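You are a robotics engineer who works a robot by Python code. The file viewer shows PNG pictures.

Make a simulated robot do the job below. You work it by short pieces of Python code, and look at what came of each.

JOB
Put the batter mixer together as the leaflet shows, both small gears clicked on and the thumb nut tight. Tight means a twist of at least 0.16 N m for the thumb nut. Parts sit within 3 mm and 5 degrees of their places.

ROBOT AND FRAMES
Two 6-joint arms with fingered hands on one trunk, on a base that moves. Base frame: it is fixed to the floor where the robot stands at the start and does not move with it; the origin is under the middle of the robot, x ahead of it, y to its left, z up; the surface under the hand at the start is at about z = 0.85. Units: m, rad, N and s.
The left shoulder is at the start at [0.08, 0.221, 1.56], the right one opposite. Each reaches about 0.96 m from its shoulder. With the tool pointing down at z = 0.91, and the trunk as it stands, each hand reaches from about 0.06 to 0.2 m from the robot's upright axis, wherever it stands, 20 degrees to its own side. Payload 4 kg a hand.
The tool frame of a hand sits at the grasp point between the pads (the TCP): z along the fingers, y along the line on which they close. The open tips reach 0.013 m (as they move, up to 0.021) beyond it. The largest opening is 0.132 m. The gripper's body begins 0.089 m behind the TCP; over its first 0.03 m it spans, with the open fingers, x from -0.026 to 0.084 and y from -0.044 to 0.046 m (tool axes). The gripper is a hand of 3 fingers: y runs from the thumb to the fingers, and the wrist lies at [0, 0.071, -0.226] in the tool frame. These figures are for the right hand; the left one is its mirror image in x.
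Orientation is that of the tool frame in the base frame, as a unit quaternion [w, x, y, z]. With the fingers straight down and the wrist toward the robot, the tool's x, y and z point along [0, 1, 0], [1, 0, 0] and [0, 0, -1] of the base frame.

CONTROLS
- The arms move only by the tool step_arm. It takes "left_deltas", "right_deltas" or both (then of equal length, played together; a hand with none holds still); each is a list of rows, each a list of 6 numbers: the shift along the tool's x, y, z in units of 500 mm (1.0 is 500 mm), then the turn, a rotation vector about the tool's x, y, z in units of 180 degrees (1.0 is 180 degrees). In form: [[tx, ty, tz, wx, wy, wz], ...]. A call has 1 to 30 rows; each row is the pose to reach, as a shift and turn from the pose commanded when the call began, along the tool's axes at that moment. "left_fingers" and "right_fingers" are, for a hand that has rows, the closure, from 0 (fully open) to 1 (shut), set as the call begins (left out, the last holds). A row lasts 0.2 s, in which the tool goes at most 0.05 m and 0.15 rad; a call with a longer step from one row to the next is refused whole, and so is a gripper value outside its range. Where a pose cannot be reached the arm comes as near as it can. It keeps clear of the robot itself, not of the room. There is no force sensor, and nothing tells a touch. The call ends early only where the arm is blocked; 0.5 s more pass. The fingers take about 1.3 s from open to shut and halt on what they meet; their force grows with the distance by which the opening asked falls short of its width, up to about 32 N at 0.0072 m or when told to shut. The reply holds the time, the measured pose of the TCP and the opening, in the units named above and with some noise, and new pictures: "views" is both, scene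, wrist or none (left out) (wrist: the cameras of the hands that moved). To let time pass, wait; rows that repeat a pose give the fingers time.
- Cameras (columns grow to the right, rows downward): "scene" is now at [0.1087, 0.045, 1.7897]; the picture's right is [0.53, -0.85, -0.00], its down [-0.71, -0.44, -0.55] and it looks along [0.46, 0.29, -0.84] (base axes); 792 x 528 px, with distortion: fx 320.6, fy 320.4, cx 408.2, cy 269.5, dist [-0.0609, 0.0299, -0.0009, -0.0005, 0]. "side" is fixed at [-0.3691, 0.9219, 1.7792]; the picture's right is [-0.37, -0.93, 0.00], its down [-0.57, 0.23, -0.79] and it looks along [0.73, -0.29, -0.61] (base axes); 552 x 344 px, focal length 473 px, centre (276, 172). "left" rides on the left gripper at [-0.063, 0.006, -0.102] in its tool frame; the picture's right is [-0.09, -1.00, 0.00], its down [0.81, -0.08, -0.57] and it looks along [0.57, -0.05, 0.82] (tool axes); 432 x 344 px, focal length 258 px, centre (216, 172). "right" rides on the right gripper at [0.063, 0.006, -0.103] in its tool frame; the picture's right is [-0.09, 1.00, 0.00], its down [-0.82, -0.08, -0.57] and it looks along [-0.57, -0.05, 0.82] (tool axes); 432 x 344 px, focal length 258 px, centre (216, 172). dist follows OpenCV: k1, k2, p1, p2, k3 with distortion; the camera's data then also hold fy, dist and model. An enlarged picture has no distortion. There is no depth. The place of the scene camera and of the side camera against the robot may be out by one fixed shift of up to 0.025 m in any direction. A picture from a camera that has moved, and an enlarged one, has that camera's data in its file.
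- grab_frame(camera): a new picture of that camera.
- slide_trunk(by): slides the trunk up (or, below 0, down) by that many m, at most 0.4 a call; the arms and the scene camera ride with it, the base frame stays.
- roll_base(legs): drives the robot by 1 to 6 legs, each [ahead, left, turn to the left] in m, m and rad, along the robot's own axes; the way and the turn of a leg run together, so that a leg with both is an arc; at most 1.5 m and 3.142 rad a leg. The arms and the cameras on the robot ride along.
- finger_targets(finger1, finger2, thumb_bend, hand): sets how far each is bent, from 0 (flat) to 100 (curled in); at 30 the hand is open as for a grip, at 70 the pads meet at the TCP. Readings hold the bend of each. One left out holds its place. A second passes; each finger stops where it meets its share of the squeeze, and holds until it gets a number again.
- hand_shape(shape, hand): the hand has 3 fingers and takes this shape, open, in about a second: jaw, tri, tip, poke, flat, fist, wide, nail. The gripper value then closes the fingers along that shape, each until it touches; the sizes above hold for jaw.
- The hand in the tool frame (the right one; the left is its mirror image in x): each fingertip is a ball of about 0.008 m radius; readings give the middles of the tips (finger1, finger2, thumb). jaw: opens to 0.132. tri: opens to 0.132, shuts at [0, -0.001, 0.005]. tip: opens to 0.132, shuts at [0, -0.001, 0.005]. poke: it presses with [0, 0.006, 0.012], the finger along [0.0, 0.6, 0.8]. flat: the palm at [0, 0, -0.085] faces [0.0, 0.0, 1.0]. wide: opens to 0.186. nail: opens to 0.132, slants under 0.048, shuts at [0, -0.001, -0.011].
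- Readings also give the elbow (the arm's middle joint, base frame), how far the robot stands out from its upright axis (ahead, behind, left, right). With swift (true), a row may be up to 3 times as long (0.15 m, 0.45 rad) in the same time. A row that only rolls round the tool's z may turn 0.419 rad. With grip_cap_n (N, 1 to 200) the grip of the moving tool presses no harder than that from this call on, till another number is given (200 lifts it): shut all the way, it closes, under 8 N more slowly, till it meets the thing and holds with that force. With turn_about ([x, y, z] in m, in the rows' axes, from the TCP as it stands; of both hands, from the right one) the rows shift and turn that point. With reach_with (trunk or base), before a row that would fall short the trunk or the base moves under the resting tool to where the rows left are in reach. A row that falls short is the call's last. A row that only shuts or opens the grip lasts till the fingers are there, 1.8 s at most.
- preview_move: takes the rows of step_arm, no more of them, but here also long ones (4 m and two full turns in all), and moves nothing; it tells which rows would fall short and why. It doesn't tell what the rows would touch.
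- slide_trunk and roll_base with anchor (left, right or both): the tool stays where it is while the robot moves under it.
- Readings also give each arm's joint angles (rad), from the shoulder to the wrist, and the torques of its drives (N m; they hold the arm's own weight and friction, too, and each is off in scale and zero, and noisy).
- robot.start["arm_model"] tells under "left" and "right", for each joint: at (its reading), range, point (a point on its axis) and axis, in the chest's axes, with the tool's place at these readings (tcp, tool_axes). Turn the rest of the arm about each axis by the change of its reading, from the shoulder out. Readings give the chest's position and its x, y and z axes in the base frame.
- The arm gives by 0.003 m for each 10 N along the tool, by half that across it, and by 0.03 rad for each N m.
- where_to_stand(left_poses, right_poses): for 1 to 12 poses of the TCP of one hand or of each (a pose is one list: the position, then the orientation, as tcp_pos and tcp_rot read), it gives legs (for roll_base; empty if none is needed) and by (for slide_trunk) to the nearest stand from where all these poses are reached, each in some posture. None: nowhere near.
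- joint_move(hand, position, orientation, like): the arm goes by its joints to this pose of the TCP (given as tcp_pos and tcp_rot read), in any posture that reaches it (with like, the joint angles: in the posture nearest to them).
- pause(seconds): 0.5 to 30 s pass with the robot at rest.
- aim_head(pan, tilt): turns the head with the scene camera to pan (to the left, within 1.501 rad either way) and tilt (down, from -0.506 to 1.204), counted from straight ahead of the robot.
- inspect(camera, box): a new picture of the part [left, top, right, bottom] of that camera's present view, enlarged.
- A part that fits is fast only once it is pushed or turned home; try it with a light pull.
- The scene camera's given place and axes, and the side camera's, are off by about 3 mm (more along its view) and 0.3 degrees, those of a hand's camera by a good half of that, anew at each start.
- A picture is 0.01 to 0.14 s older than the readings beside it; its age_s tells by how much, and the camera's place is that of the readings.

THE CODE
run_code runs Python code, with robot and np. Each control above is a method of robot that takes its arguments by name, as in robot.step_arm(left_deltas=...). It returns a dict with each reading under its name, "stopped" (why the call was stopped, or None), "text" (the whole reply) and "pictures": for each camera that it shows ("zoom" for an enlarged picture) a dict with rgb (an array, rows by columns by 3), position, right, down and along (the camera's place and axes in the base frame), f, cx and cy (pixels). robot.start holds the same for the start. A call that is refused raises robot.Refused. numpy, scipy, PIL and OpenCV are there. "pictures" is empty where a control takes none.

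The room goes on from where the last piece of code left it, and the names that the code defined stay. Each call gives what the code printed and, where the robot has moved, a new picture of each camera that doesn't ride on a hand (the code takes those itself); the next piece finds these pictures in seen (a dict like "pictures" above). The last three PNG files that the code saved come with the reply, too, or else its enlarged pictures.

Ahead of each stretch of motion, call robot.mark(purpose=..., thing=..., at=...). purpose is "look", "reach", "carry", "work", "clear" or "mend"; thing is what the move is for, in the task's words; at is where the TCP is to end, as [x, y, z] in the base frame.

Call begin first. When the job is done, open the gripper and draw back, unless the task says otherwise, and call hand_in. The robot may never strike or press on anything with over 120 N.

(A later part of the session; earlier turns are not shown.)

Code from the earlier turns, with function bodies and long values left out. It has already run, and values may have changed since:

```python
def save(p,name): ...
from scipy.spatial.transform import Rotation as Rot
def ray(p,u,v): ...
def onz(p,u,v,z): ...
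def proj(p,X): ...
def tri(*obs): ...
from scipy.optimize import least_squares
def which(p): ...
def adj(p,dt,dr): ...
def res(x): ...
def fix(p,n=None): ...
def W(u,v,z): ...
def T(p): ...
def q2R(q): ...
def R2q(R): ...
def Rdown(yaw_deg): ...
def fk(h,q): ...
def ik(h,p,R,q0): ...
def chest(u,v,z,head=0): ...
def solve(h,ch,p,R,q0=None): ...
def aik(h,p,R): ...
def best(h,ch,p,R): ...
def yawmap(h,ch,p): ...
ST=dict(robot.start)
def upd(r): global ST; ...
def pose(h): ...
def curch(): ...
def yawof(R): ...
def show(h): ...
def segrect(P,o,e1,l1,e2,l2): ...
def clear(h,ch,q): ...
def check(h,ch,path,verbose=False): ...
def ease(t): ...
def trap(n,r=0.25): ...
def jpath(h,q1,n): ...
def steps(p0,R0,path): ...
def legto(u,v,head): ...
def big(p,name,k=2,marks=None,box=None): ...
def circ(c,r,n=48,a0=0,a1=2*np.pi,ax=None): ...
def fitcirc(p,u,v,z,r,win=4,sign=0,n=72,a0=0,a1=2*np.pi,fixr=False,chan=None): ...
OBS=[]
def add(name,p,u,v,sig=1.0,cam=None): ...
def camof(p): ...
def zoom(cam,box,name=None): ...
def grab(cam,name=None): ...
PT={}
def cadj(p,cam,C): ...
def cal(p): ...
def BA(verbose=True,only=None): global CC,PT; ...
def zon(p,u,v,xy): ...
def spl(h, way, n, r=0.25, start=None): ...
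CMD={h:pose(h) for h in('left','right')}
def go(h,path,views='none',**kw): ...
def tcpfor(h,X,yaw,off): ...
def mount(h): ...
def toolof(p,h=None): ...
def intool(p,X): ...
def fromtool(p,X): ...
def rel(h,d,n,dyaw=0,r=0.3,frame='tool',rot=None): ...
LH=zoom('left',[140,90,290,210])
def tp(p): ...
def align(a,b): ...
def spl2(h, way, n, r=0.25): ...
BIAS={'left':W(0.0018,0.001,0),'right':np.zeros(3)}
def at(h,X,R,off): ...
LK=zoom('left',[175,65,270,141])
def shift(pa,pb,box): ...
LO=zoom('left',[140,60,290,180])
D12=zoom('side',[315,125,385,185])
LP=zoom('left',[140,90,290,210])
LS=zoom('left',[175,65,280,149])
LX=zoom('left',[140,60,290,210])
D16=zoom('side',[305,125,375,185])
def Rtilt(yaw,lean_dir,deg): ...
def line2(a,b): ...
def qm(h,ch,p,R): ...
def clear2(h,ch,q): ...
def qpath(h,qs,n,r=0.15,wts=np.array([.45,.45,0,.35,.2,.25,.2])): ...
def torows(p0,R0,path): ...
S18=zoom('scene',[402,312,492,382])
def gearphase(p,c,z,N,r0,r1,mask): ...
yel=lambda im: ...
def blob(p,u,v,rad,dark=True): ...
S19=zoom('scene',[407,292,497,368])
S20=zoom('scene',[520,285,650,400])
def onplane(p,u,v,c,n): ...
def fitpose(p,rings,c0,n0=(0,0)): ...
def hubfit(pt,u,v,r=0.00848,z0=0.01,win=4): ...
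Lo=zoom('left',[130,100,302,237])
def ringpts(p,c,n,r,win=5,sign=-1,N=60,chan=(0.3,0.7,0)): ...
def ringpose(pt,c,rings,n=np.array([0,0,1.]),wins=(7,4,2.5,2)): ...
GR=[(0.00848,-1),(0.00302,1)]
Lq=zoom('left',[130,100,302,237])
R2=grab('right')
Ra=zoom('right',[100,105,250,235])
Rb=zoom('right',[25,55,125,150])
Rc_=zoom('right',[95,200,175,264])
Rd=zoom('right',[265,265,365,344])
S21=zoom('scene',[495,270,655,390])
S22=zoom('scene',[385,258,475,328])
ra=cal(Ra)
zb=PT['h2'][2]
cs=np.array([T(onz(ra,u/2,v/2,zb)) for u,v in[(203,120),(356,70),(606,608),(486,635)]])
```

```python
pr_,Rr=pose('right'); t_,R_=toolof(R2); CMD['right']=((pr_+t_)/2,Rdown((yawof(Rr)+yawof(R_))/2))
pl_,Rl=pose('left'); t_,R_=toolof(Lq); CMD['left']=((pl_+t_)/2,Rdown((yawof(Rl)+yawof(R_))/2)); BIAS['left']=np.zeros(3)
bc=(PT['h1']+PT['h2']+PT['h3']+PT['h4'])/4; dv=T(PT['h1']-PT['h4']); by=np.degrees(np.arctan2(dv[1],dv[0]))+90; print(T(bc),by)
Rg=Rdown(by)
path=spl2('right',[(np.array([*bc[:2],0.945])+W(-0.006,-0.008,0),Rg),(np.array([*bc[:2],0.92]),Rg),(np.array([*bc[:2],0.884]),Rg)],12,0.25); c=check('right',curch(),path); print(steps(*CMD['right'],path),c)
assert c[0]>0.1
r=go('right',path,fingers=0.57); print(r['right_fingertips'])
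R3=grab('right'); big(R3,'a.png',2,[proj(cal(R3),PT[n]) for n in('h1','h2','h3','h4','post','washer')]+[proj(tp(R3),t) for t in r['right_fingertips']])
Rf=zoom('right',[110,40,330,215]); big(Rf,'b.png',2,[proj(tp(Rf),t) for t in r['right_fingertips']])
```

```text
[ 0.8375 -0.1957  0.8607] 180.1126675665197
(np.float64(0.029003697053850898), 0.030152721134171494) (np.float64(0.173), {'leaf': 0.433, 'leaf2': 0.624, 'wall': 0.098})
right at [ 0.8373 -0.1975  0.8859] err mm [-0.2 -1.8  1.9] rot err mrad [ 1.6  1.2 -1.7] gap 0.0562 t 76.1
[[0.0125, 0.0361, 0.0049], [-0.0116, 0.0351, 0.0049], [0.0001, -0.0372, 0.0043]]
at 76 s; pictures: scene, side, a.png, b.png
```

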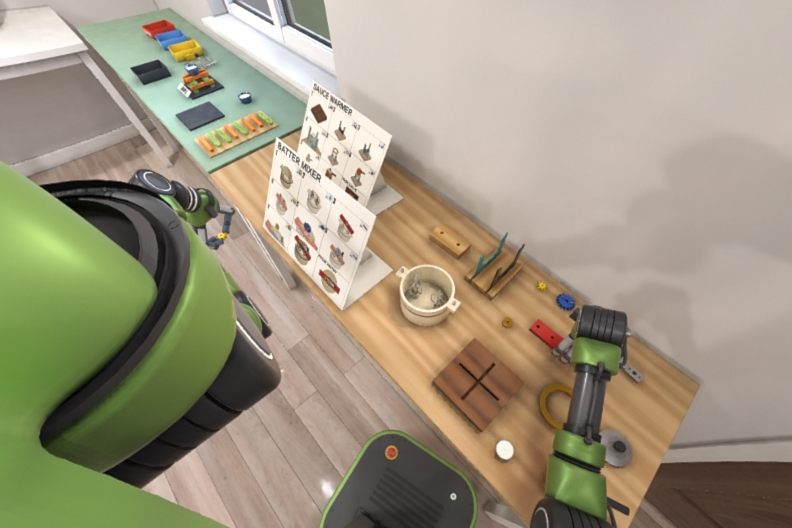

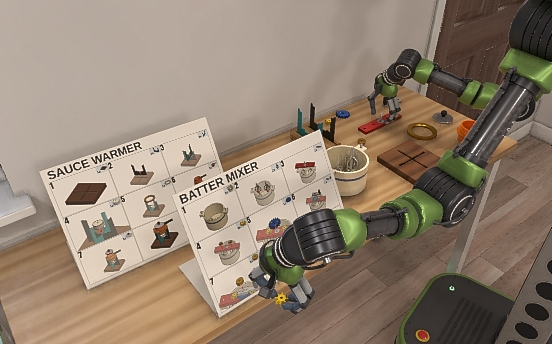

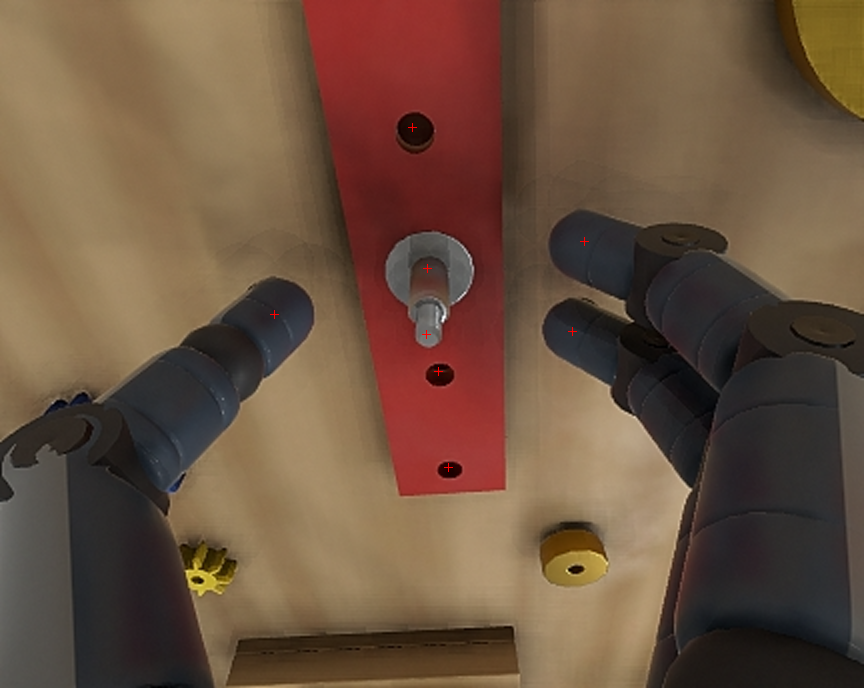

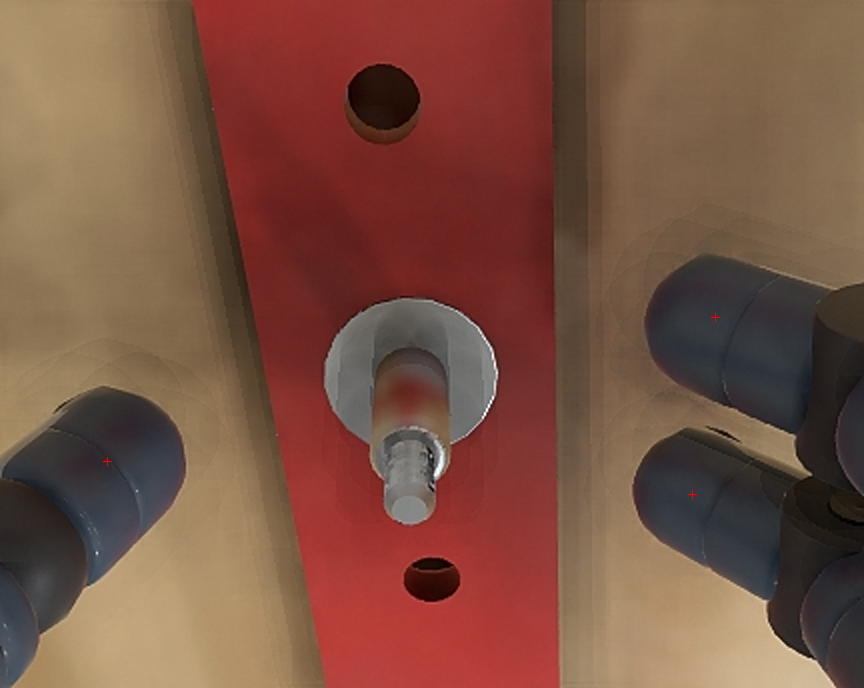

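```python
def pnp(obs,x0,tilt=0.003):
    # obs: (tool-frame picture,u,v,model point); model frame: x along, z down (as the tool)
    def f(x):
        R=Rot.from_rotvec(x[3:6]).as_matrix(); e=[(proj(p,x[:3]+R@np.array(m))-[u,v])/0.5 for p,u,v,m in obs]
        return np.concatenate(e+[x[3:5]/tilt])
    s=least_squares(f,x0,x_scale=[1e-3]*3+[1e-2]*3); return s.x,round(s.cost,2)
def holec(pt,X,r=0.0044,win=5):
    uv,c_,rr,E=fitcirc(pt,*proj(pt,X),X[2],r,win=win,sign=1,chan=(1,0,0)); return uv,rr
rf=tp(Rf); Rg_=zoom('right',[180,190,270,262]); rg=tp(Rg_)
ob=[]
for pt,m in[(rf,[0.036,0,0]),(rf,[-0.036,0,0]),(rg,[-0.08,0,0])]:
    X=np.array(m)+[-0.0013,0,0.024]; uv,rr=holec(pt,X); print(uv*2,rr); ob.append((pt,*uv,m))
ob.append((rf,409/2,507/2,[0,0,-0.0316]))
xb,cost=pnp(ob,[0,0,0.024,0,0,0]); print(xb,cost)
big(Rg_,'a.png',2,[proj(rg,circ(xb[:3]+Rot.from_rotvec(xb[3:]).apply([-0.08,0,0]),0.0044))])
add('h3',Rf,*ob[0][1:3],.5); add('h2',Rf,*ob[1][1:3],.5); add('h1',Rg_,*ob[2][1:3],.5); add('post',Rf,409/2,507/2,.7)
Rh=zoom('right',[250,250,322,307]); Ri=zoom('right',[70,255,142,312]); big(Rh,'b.png',2); big(Ri,'c.png',2)
```

```text
[383.3398  97.6113] 0.0038104044049029257
[431.8683 579.949 ] 0.004479683856114718
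[431.2059 430.7251] 0.0045251420520883425
[-0.0007  0.0002  0.0227 -0.0013  0.0039  0.0008] 1.87
at 76 s; pictures: a.png, b.png, c.png
```

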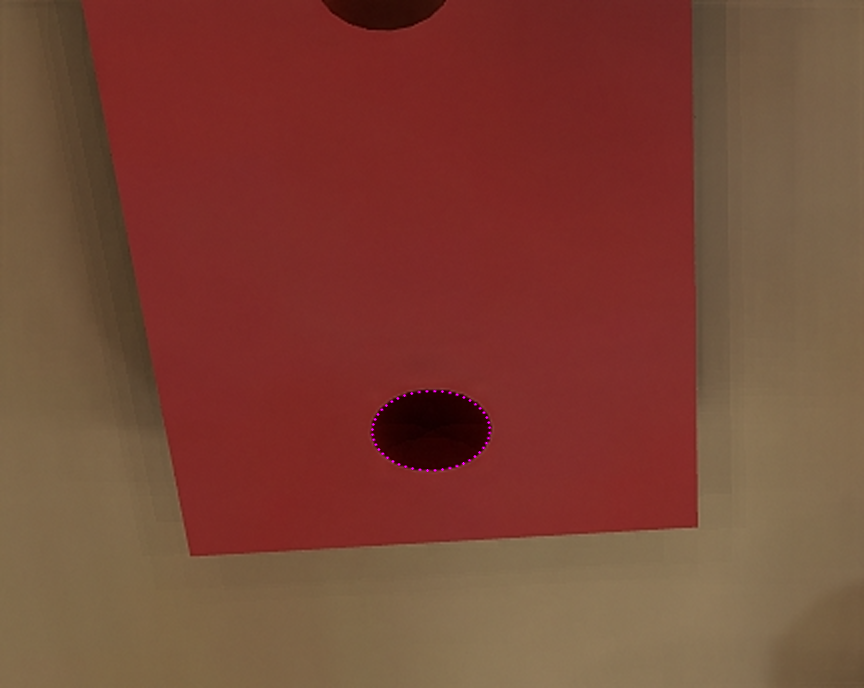

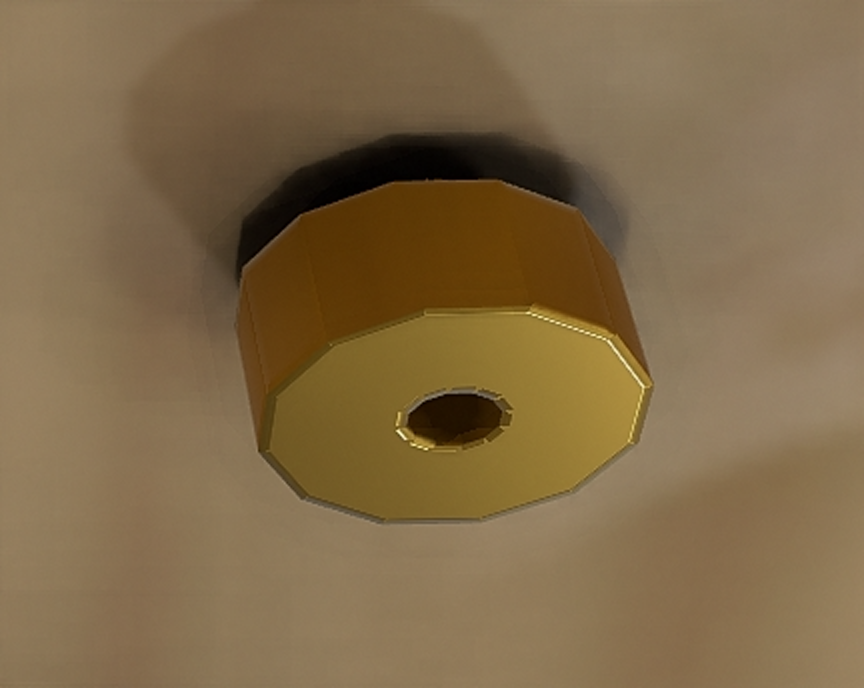

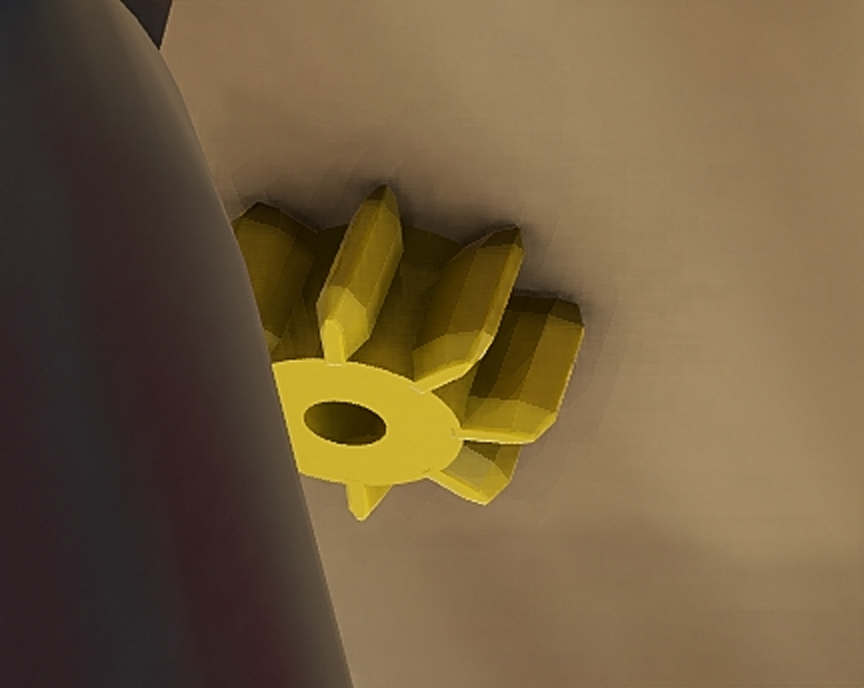

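```python
OBS[-4]=('h3',Rf,'right',383.3/2,104/2,.5); add('nut',Rh,455/2,419/2,1); add('gearA',Ri,345/2,424/2,.7)
ob[0]=(rf,383.3/2,104/2,[0.036,0,0]); xb,cost=pnp(ob,[0,0,0.024,0,0,0]); print(xb,cost)
r=go('right',rel('right',[xb[0],xb[1]+0.0005,xb[2]+0.011-0.0145+0.0012],5)); print(r['right_fingertips'],r['right_joint torques'])
r=go('right',[CMD['right']]*3,fingers=1.0,grip_cap_n=12); print(r['right_fingertips'])
def bridgepose(x0):
    A_=zoom('right',[130,10,310,160]); B_=zoom('right',[150,140,290,290]); a,b=tp(A_),tp(B_); R=Rot.from_rotvec(x0[3:]).as_matrix(); ob=[]
    return A_,B_
Rj=zoom('right',[125,30,315,250]); big(Rj,'a.png',2)
Rk=zoom('right',[170,190,290,290]); big(Rk,'b.png',2)
Lq=zoom('left',[130,100,302,237]); print(shift(Lo,Lq,[160,145,250,215]))
```

```text
[-0.0017  0.0001  0.0238 -0.001   0.0007 -0.    ] 0.25
right at [ 0.8367 -0.1943  0.8646] err mm [-0.2 -0.2  2.1] rot err mrad [ 1.6  1.2 -1.7] gap 0.0566 t 77.4
[[0.0122, 0.0371, 0.005], [-0.0116, 0.0351, 0.0049], [0.0001, -0.0372, 0.0043]] [0.04, 11.68, -1.33, 5.51, 0.13, 0.35, -0.11]
right at [ 0.8367 -0.1939  0.8649] err mm [-0.1  0.2  2.4] rot err mrad [ 4.  -2.  -1.7] gap 0.0378 t 78.7
[[0.0117, 0.0255, 0.0044], [-0.012, 0.0256, 0.0055], [-0.0003, -0.0294, 0.0041]]
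[-1.16  0.24  0.97]
at 79 s; pictures: scene, side, a.png, b.png
```

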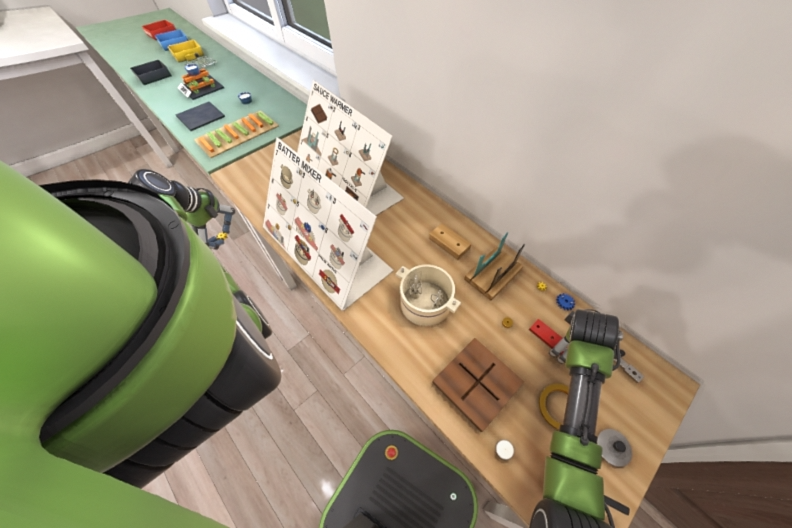

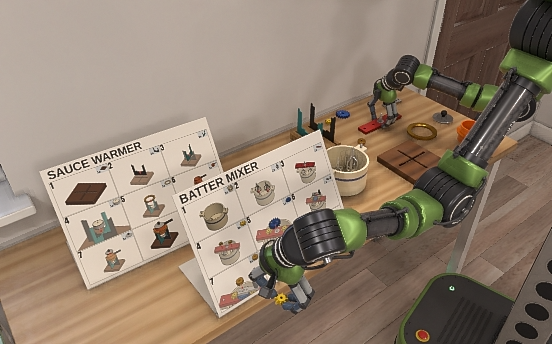

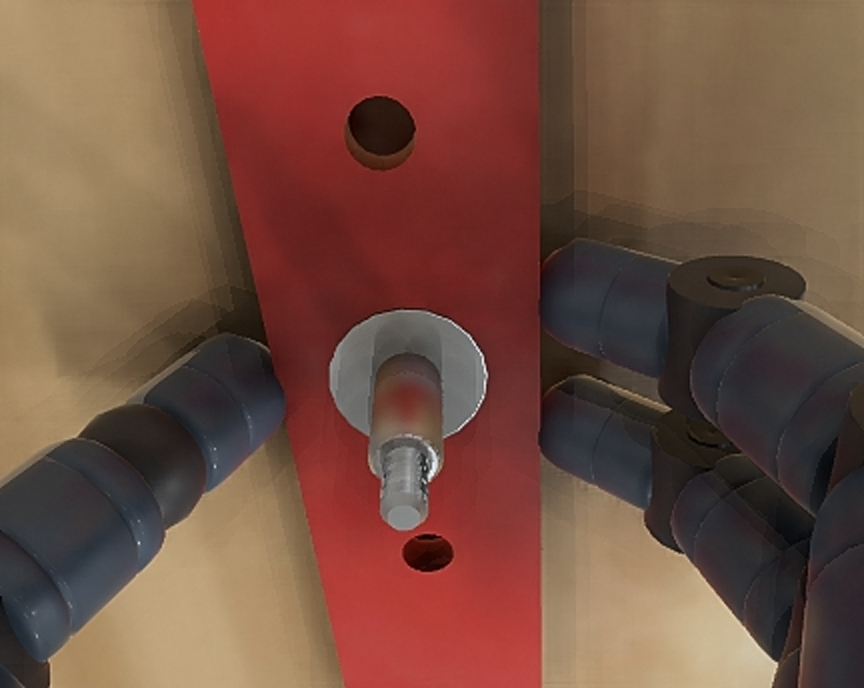

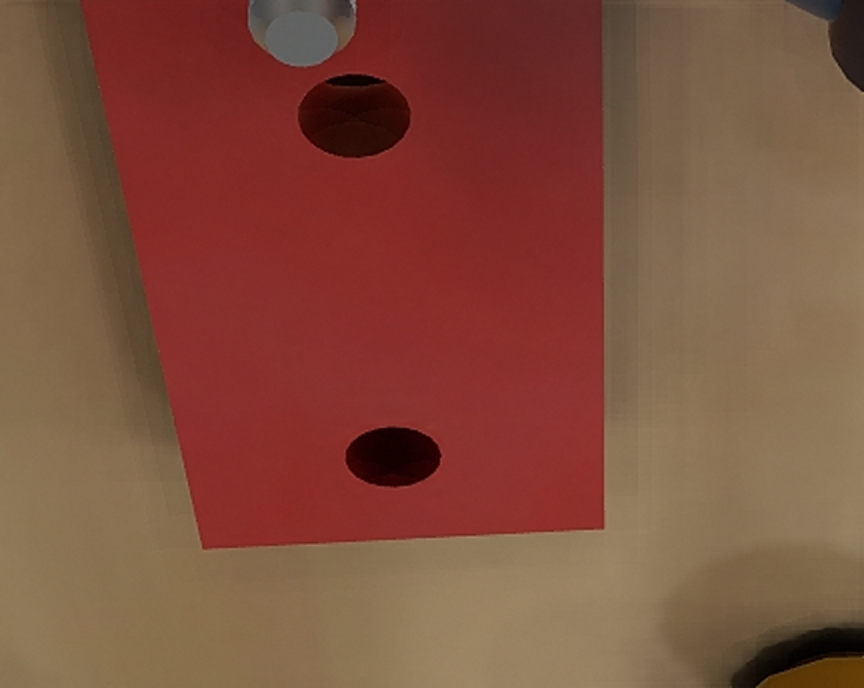

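```python
Lr=zoom('left',[130,100,302,237]); big(Lr,'a.png',2); print(shift(Lo,Lr,[160,145,250,215]),ringpose(tp(Lr),[0.0007,0.0003,-0.0125],GR),ST['left_fingertips'])
rj,rk=tp(Rj),tp(Rk)
ob=[(rj,380/2,133/2,[0.036,0,0]),(rk,354.5/2,115.5/2,[-0.036,0,0]),(rk,393/2,457/2,[-0.08,0,0]),(rk,301/2,38/2,[0,0,-0.0316])]
print(pnp(ob,[0,0,0.003,0,0,0],tilt=0.05))
```

```text
[-1.15  0.24  0.97] (array([ 0.0008,  0.0005, -0.0123]), array([-0.0081, -0.0101,  0.9999]), np.float64(15.8)) [[-0.0122, 0.0167, -0.0109], [0.0115, 0.0166, -0.0111], [-0.0004, -0.0192, -0.0129]]
(array([ 0.001 , -0.0006,  0.0031, -0.0054,  0.0095, -0.0001]), np.float64(2.25))
at 79 s; pictures: a.png
```

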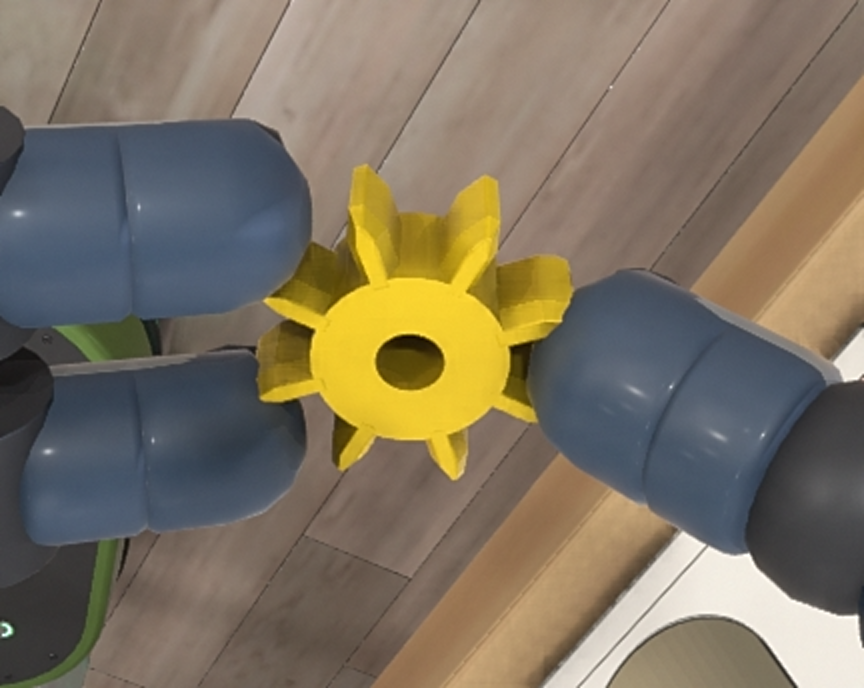

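```python
BC=(PT['pinL']+PT['pinR'])/2
robot.mark(purpose='carry',thing='red bridge',at=[*BC[:2].tolist(),0.953])
p0,R0=CMD['right']
r=go('right',[(p0+[0,0,z],R0) for z in(0.005,0.013,0.022,0.031,0.036)]); print(r['right_fingertips'])
Rl_=zoom('right',[125,30,315,250]); big(Rl_,'a.png',2)
Rm=zoom('right',[170,190,290,290]); big(Rm,'b.png',2)
print(shift(Rk,Rm,[140,28,215,88]),shift(Rk,Rm,[165,205,230,252]),shift(Rj,Rl_,[160,150,250,215]))
Lq=zoom('left',[130,100,302,237]); print('gear',shift(Lr,Lq,[160,145,250,215]))
```

```text
right at [ 0.8374 -0.1944  0.9   ] err mm [ 0.5 -0.3  1.5] rot err mrad [ 1.6  1.2 -0.1] gap 0.0368 t 81.0
[[0.0117, 0.0255, 0.0044], [-0.012, 0.0256, 0.0055], [-0.0001, -0.0264, 0.0041]]
[6.95 1.3  0.87] [6.17 1.2  0.99] [3.82 0.01 0.94]
gear [-0.01 -0.01  1.  ]
at 81 s; pictures: scene, side, a.png, b.png
```

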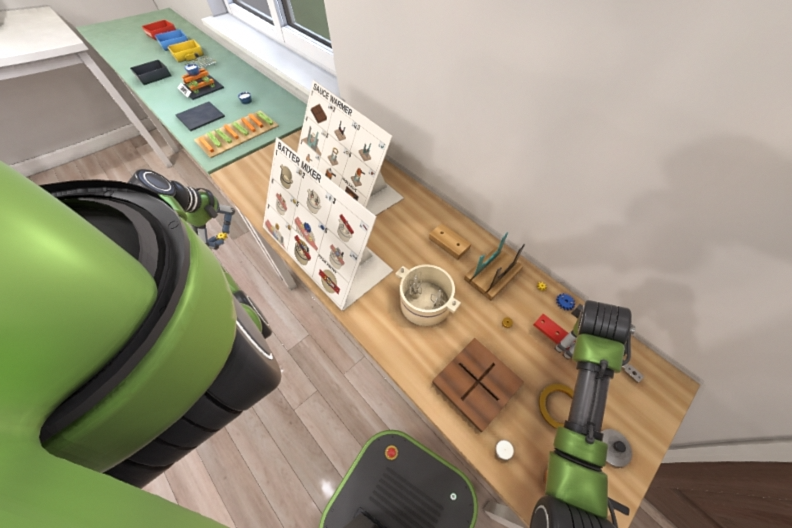

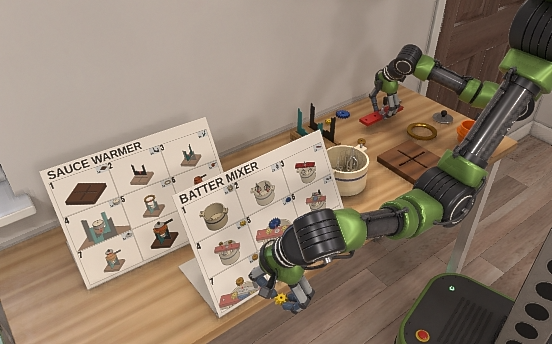

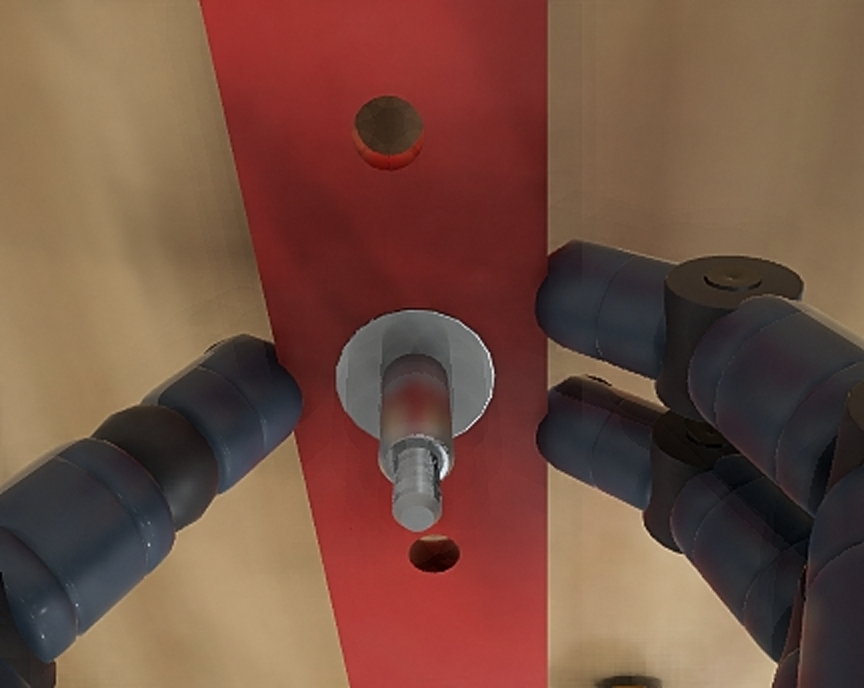

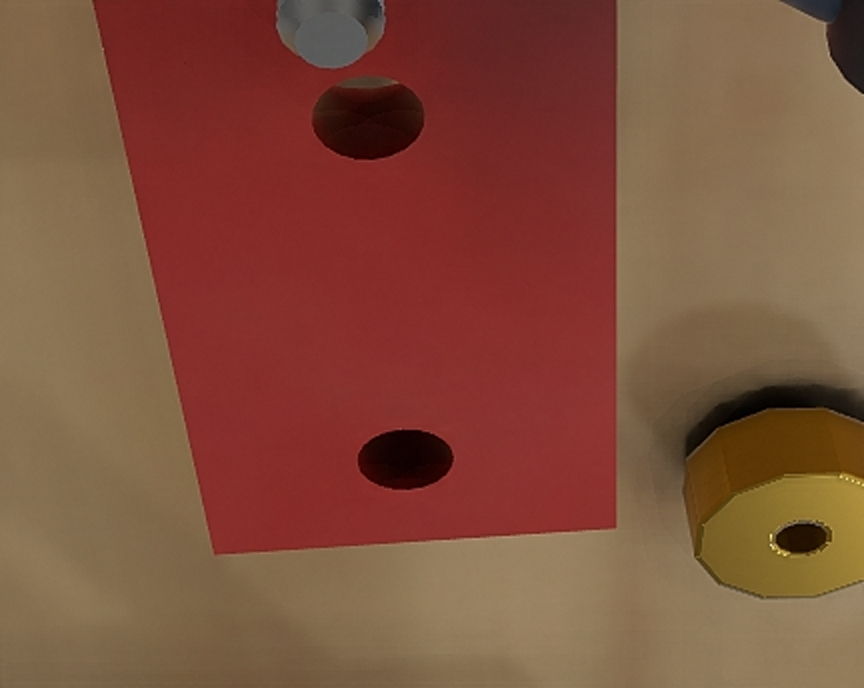

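```python
rl,rm=tp(Rl_),tp(Rm)
ob=[(rl,388.5/2,133/2,[0.036,0,0]),(rm,368.5/2,118/2,[-0.036,0,0]),(rm,405.5/2,459.5/2,[-0.08,0,0]),(rm,331/2,40.5/2,[0,0,-0.0316])]
xb,cost=pnp(ob,[0,0,0.003,0,0,0],tilt=0.05); print(xb,cost)
xb0=pnp([(rj,380/2,133/2,[0.036,0,0]),(rk,354.5/2,115.5/2,[-0.036,0,0]),(rk,393/2,457/2,[-0.08,0,0]),(rk,301/2,38/2,[0,0,-0.0316])],[0,0,0.003,0,0,0],tilt=0.05)[0]
rvb=xb[3:]-xb0[3:]*np.array([1,0.5,0]); print(rvb)
dv=T(PT['pinL']-PT['pinR']); bowlyaw=np.degrees(np.arctan2(dv[1],dv[0]))+90; print(bowlyaw)
Rp=Rdown(bowlyaw)@Rot.from_rotvec(rvb).as_matrix().T; bT=xb[:3]
BIAS['right']=W(0.0,-0.0003,0.001)
p0,R0=CMD['right']
hov=at('right',[*BC[:2],0.978],Rp,bT)
path=spl2('right',[(W(.80,-.15,.975),Rdown(183)),(W(.72,0.03,1.003),Rp),(hov+W(0.003,-0.012,0.016),Rp),(hov,Rp)],16,0.22)
c=check('right',curch(),path); print(steps(p0,R0,path),c)
for p,R in path: print(T(p),'left end',T(p+R@[-0.0925,0,0.014]))
```

```text
[ 0.001   0.0005  0.0027  0.0112  0.0095 -0.001 ] 1.8
[ 0.0166  0.0048 -0.001 ]
189.34864887994084
(np.float64(0.035744670851976225), 0.01821014514692937) (np.float64(0.312), {'leaf': 0.097, 'leaf2': 0.323, 'wall': 0.101})
[ 0.8341 -0.1917  0.9059] left end [ 0.8336 -0.0992  0.8919]
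[ 0.8278 -0.1856  0.9227] left end [ 0.8265 -0.0931  0.9087]
[ 0.8181 -0.1744  0.9473] left end [ 0.8155 -0.0819  0.9333]
[ 0.8054 -0.1576  0.9699] left end [ 0.8012 -0.0652  0.9559]
[ 0.7922 -0.1378  0.9798] left end [ 0.7864 -0.0454  0.9658]
[ 0.779  -0.1125  0.9871] left end [ 0.7714 -0.0203  0.9732]
[ 0.7658 -0.083   0.9931] left end [0.7565 0.009  0.9793]
[ 0.7526 -0.051   0.9978] left end [0.7417 0.0409 0.9841]
[ 0.7395 -0.0181  1.0011] left end [0.7269 0.0736 0.9874]
[0.7266 0.0142 1.0028] left end [0.7123 0.1056 0.9892]
[0.7135 0.0451 1.0029] left end [0.6983 0.1364 0.9893]
[0.6992 0.0778 1.0018] left end [0.6841 0.1691 0.9883]
[0.6862 0.1093 0.9994] left end [0.671  0.2006 0.9858]
[0.6787 0.1304 0.9962] left end [0.6635 0.2218 0.9827]
[0.6758 0.141  0.9869] left end [0.6606 0.2324 0.9733]
[0.6749 0.1451 0.9797] left end [0.6597 0.2364 0.9661]
at 81 s; pictures: none, as the robot has not moved
```

```python
r=go('right',path); print(r['right_fingertips'])
R4=grab('right'); big(R4,'a.png',2,[proj(cal(R4),circ([*BC[:2],0.9385],0.070,90))])
Rn=zoom('right',[170,50,242,107]); big(Rn,'b.png',2,[proj(cal(Rn),PT['tR'])])
Dd=zoom('side',[315,120,385,180]); big(Dd,'c.png',2)
Ro=zoom('right',[170,190,290,290]); print(shift(Rm,Ro,[148,30,220,88]),shift(Rm,Ro,[172,208,235,252]))
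Lq=zoom('left',[130,100,302,237]); print('gear',shift(Lr,Lq,[160,145,250,215]))
```

```text
right at [0.6769 0.144  0.9831] err mm [ 2.  -1.   3.4] rot err mrad [0.3 1.1 4.6] gap 0.0368 t 84.7
[[0.0117, 0.0255, 0.0044], [-0.012, 0.0256, 0.0055], [-0.0001, -0.0264, 0.0041]]
[-0.76  0.31  0.83] [-0.46  0.08  0.98]
gear [ 2.58 -1.23  0.98]
at 85 s; pictures: scene, side, a.png, b.png, c.png
```

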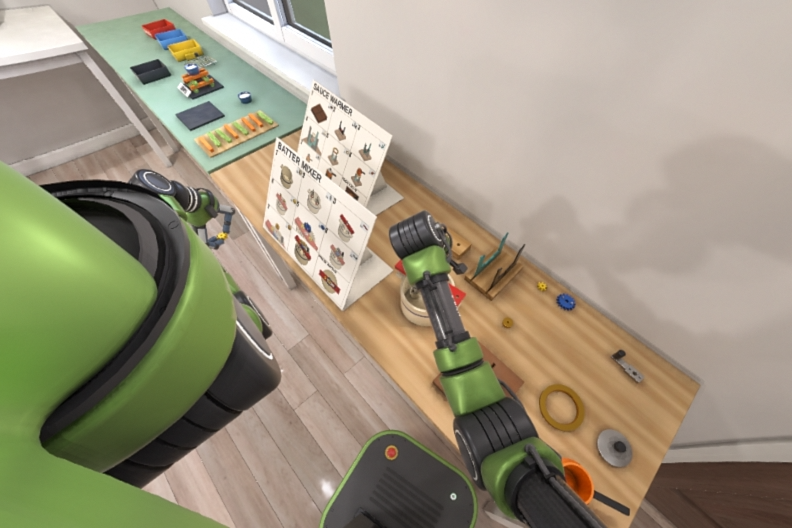

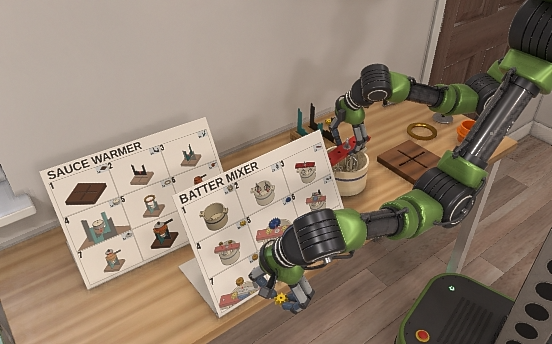

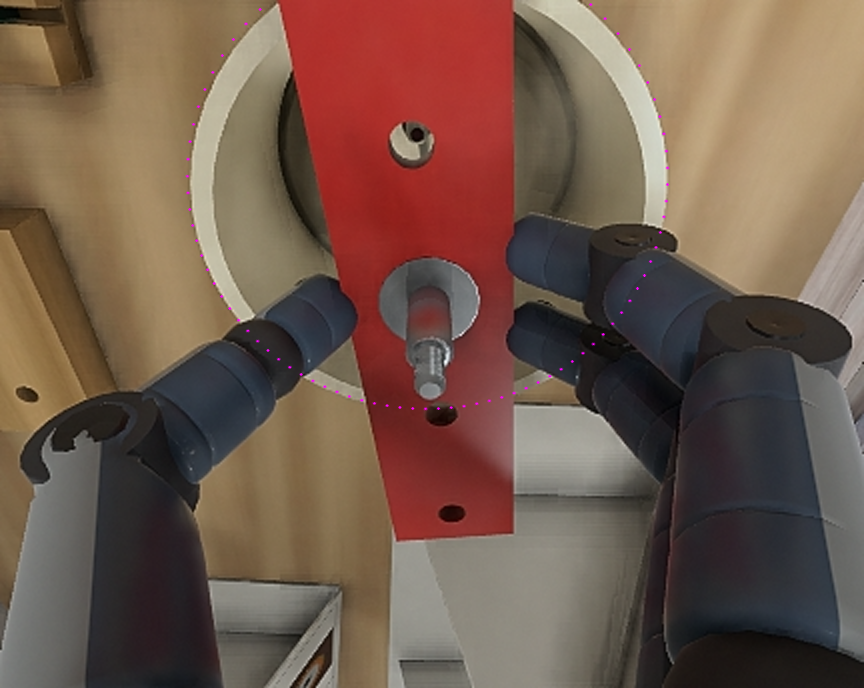

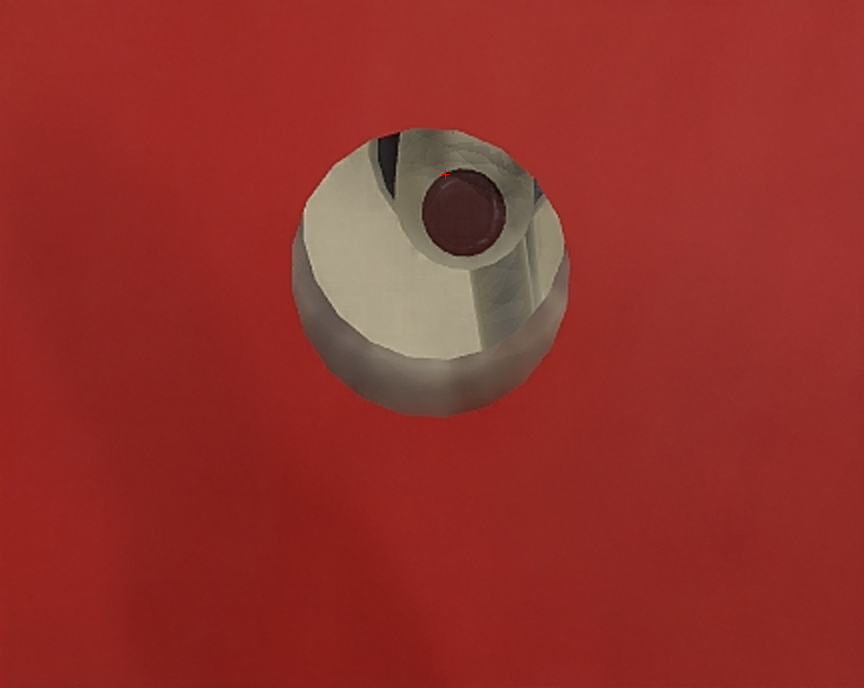

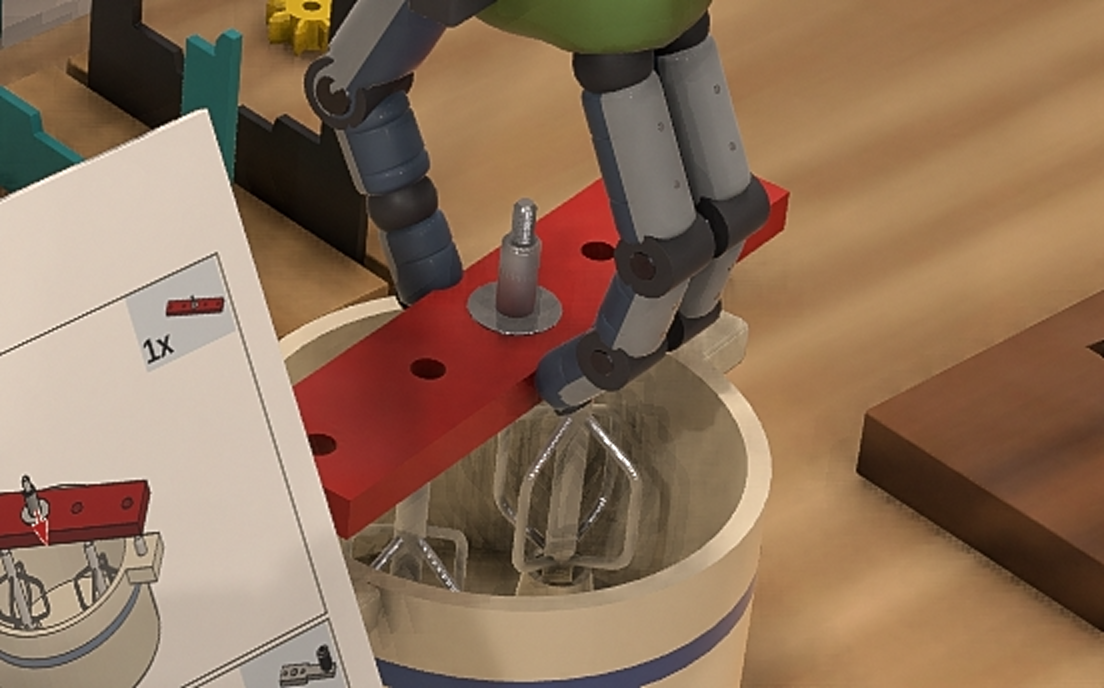

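```python
dd=cal(Dd); rn=cal(Rn); ro=cal(Ro)
H3,e=tri((rn,431/2,272/2),(dd,598/2,251/2)); TR,e2=tri((rn,463.5/2,212.5/2),(cal(D12),588/2,256/2)); print('h3',T(H3),e,'tR',T(TR),e2,'diff',T(TR-H3))
H2,e=tri((ro,367/2,118.6/2),(dd,428/2,368.5/2)); H1,e2=tri((ro,404.6/2,459.7/2),(dd,318/2,443.5/2)); print(T(H2),e,T(H1),e2)
dv=T(H1-H3); print('bridge dir',np.degrees(np.arctan2(dv[1],dv[0])),'slope',dv[2]/0.116)
Rq=zoom('right',[80,0,350,215]); rq=cal(Rq)
for z in(0.937,0.939,0.941):
    E=np.vstack([fitcirc(rq,*proj(rq,[*BC[:2],z]),z,0.070,win=3,sign=-1,a0=a0,a1=a1,fixr=True)[3] for a0,a1 in[(0,2*np.pi)]])
    X=np.array([onz(rq,a,b,z) for a,b in E]); m=(np.abs((X-BC)@Rp[:,1])>0.040)&(E[:,1]<[215 if a<216 else 160 for a in E[:,0]])
    s=least_squares(lambda q:(np.hypot(X[m,0]-q[0],X[m,1]-q[1])-q[2])*1e4,[*BC[:2],0.07],loss='cauchy',x_scale=1e-3); print(z,m.sum(),T([*s.x[:2],z]),s.x[2])
print('bridge centre',T((H2+H3)/2),'BC',T(BC))
big(Rq,'a.png',2,[E[m]])
Ls=zoom('left',[130,100,302,237]); big(Ls,'b.png',2); print(ringpose(tp(Ls),[0.0007,0.0003,-0.0125],GR),ST['left_fingertips'])
```

```text
h3 [0.681  0.1069 0.9799] [0.0001, 0.0001] tR [0.6799 0.1092 0.962 ] [0.0002, 0.0002] diff [-0.0011  0.0023 -0.0179]
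[0.6693 0.1774 0.98  ] [0.0002, 0.0002] [0.6622 0.2206 0.9801] [0.0, 0.0]
bridge dir 99.37857171452734 slope 0.0012714647635561913
0.937 22 [0.674  0.1454 0.937 ] 0.07047702539527263
0.939 22 [0.6741 0.1446 0.939 ] 0.06956155318803392
0.941 22 [0.6756 0.145  0.941 ] 0.07049349429614514
bridge centre [0.6751 0.1422 0.9799] BC [0.6745 0.1437 0.9523]
(array([ 0.001 ,  0.    , -0.0116]), array([0.0067, 0.0239, 0.9997]), np.float64(16.4)) [[-0.0122, 0.0167, -0.0109], [0.0122, 0.0158, -0.0113], [0.0001, -0.0187, -0.0113]]
at 85 s; pictures: a.png, b.png
```

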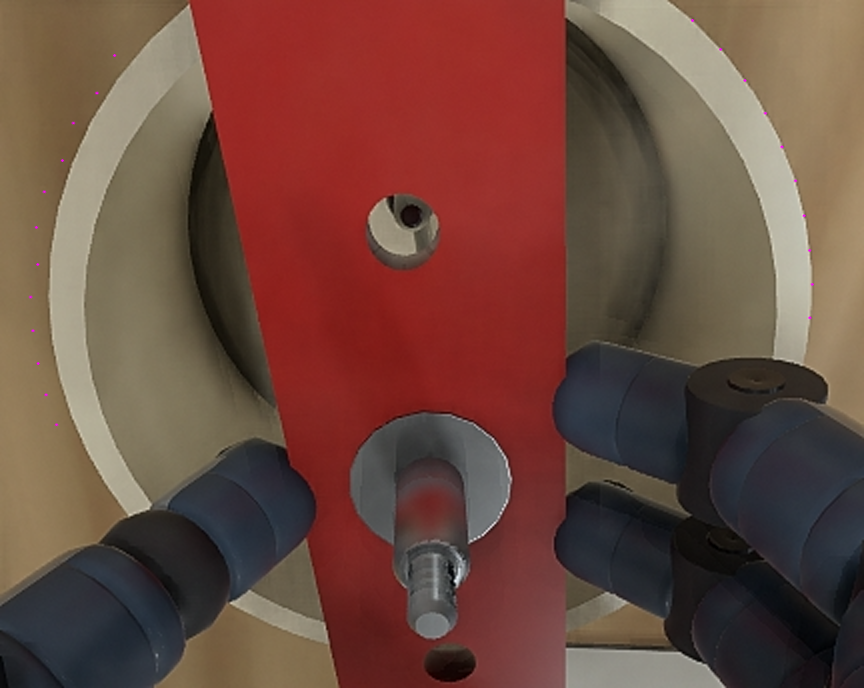

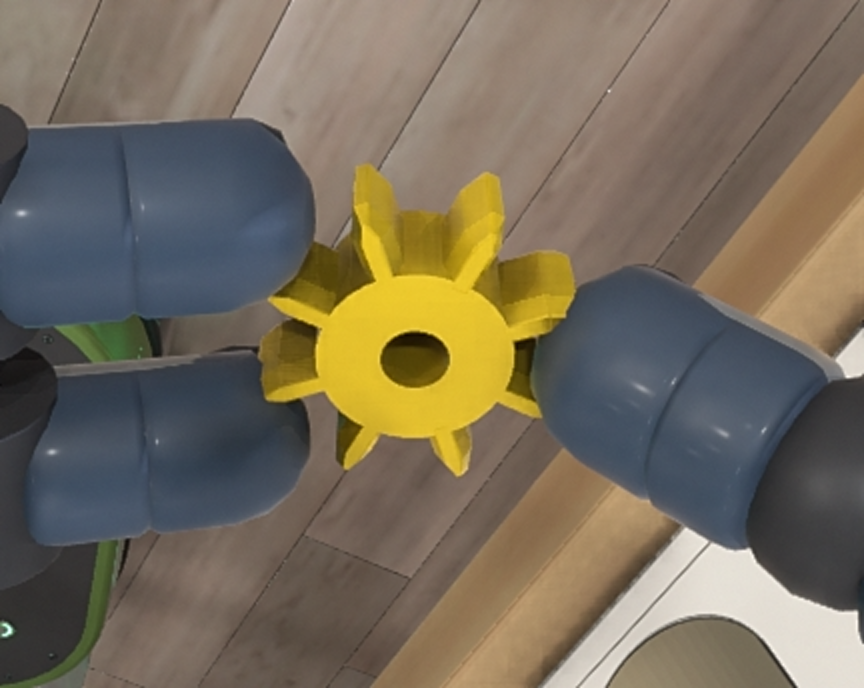

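```python
p0,R0=CMD['right']; c=W(-0.0012,0.0021,0)
path=[(p0+c*s+[0,0,-z],R0) for s,z in[(0.7,0.0015),(1,0.004),(1,0.008),(1,0.012),(1,0.016)]]
r=go('right',path)
Rr_=zoom('right',[170,50,242,107]); big(Rr_,'b.png',2)
Rs=zoom('right',[170,190,290,290]); big(Rs,'a.png',2); print(shift(Ro,Rs,[172,208,235,252]))
De=zoom('side',[315,120,385,180]); big(De,'c.png',2)
```

```text
right at [0.675  0.1458 0.9652] err mm [ 1.3 -1.4  1.5] rot err mrad [0.3 1.1 4.6] gap 0.0364 t 86.1
[-1.84 -0.27  0.98]
at 86 s; pictures: scene, side, b.png, a.png, c.png
```

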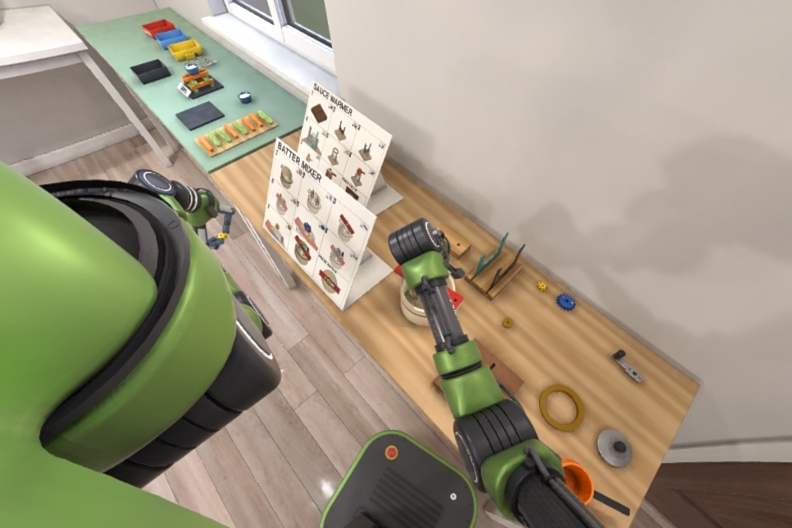

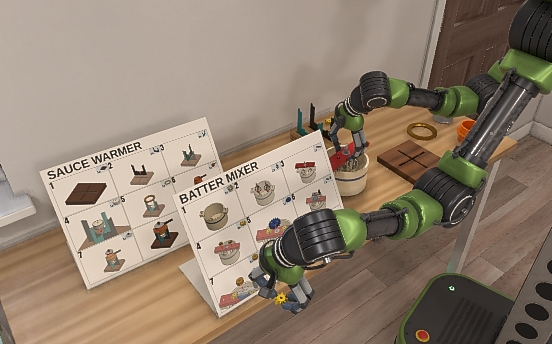

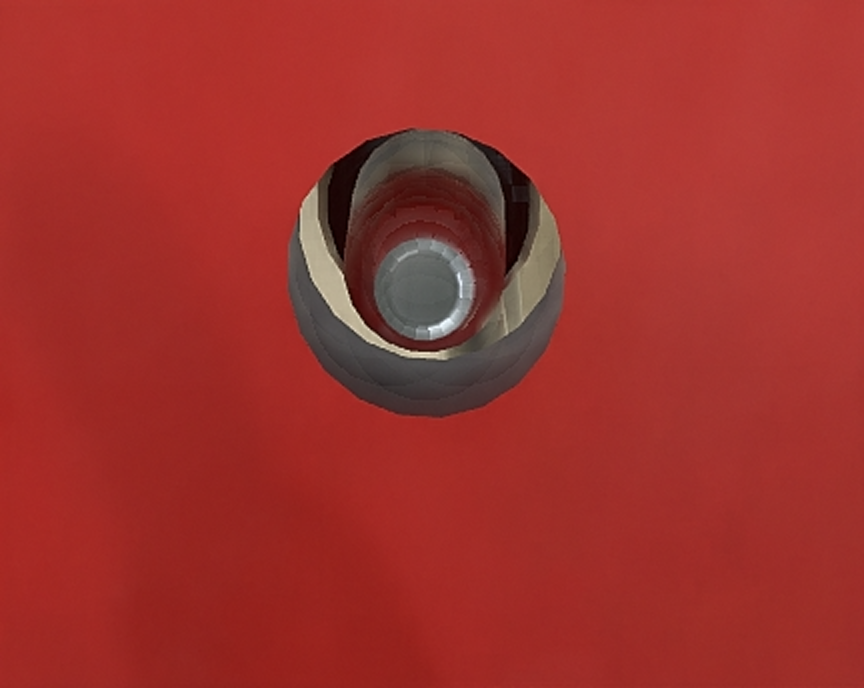

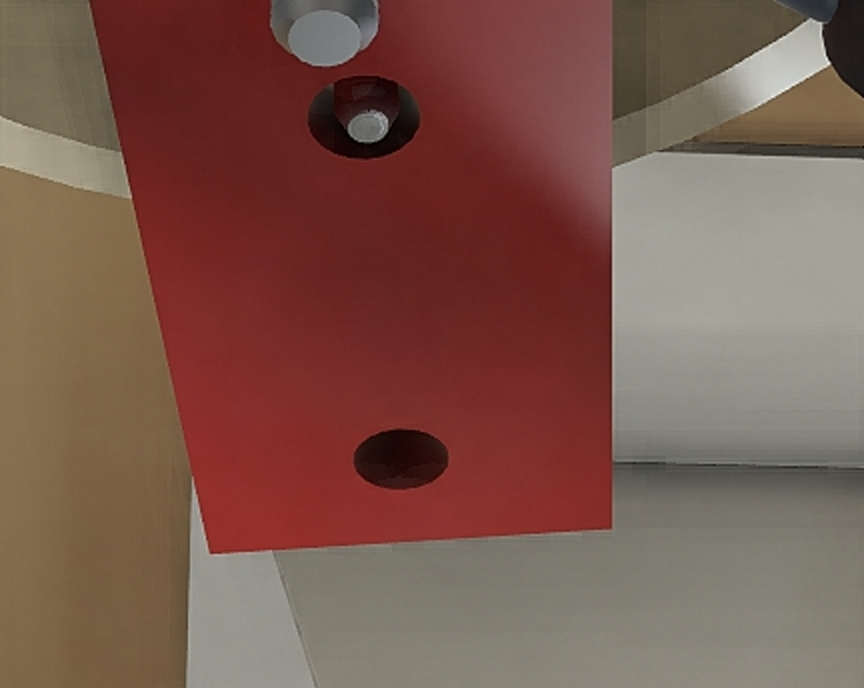

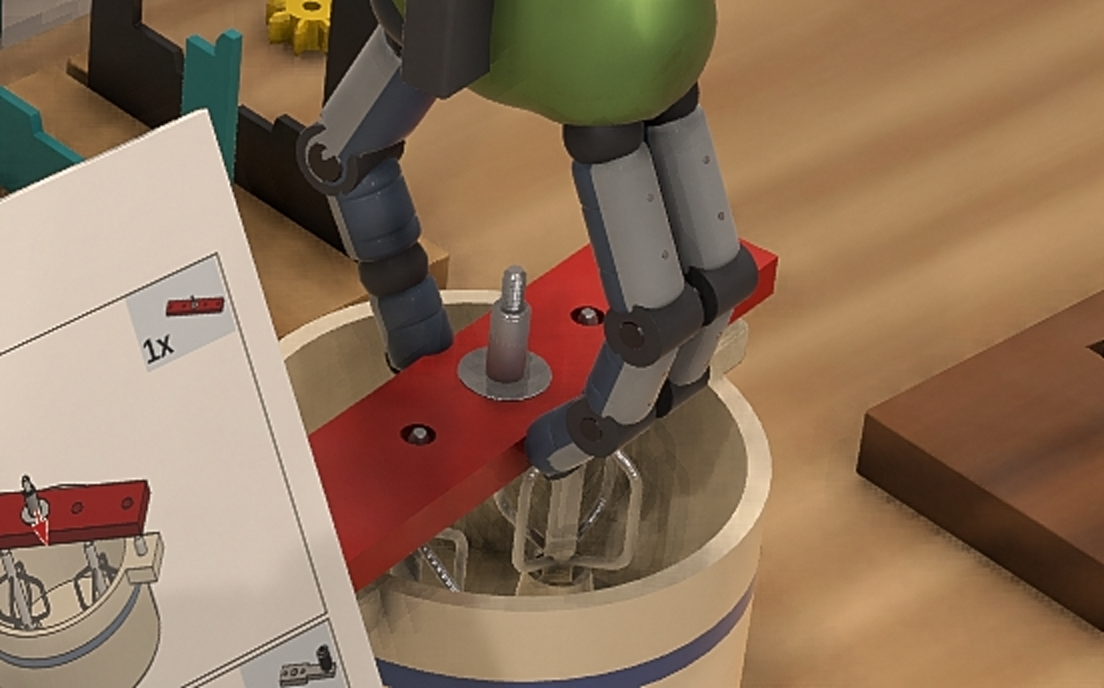

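```python
p0,R0=CMD['right']
robot.mark(purpose='work',thing='red bridge',at=(p0+[0,0,-.014]).tolist())
r=go('right',[(p0+[0,0,-z],R0) for z in(0.003,0.006,0.009,0.012,0.014)]); print(r['right_joint torques'])
Rt=zoom('right',[125,30,315,250]); big(Rt,'b.png',2)
Ru=zoom('right',[170,190,290,290]); big(Ru,'a.png',2); print(shift(Rs,Ru,[130,0,200,36]))
Df=zoom('side',[315,120,385,180]); big(Df,'c.png',2)
print('bowl',shift(De,Df,[330,230,390,300]))
```

```text
right at [0.6738 0.145  0.9548] err mm [ 0.2 -2.2  5.1] rot err mrad [ 1.7 -0.4  4.6] gap 0.0365 t 87.3
[-0.28, 18.47, -1.58, 5.41, -0.09, 0.15, -0.08]
[0.26 4.52 0.96]
bowl [0.01 0.01 0.99]
at 87 s; pictures: scene, side, b.png, a.png, c.png
```

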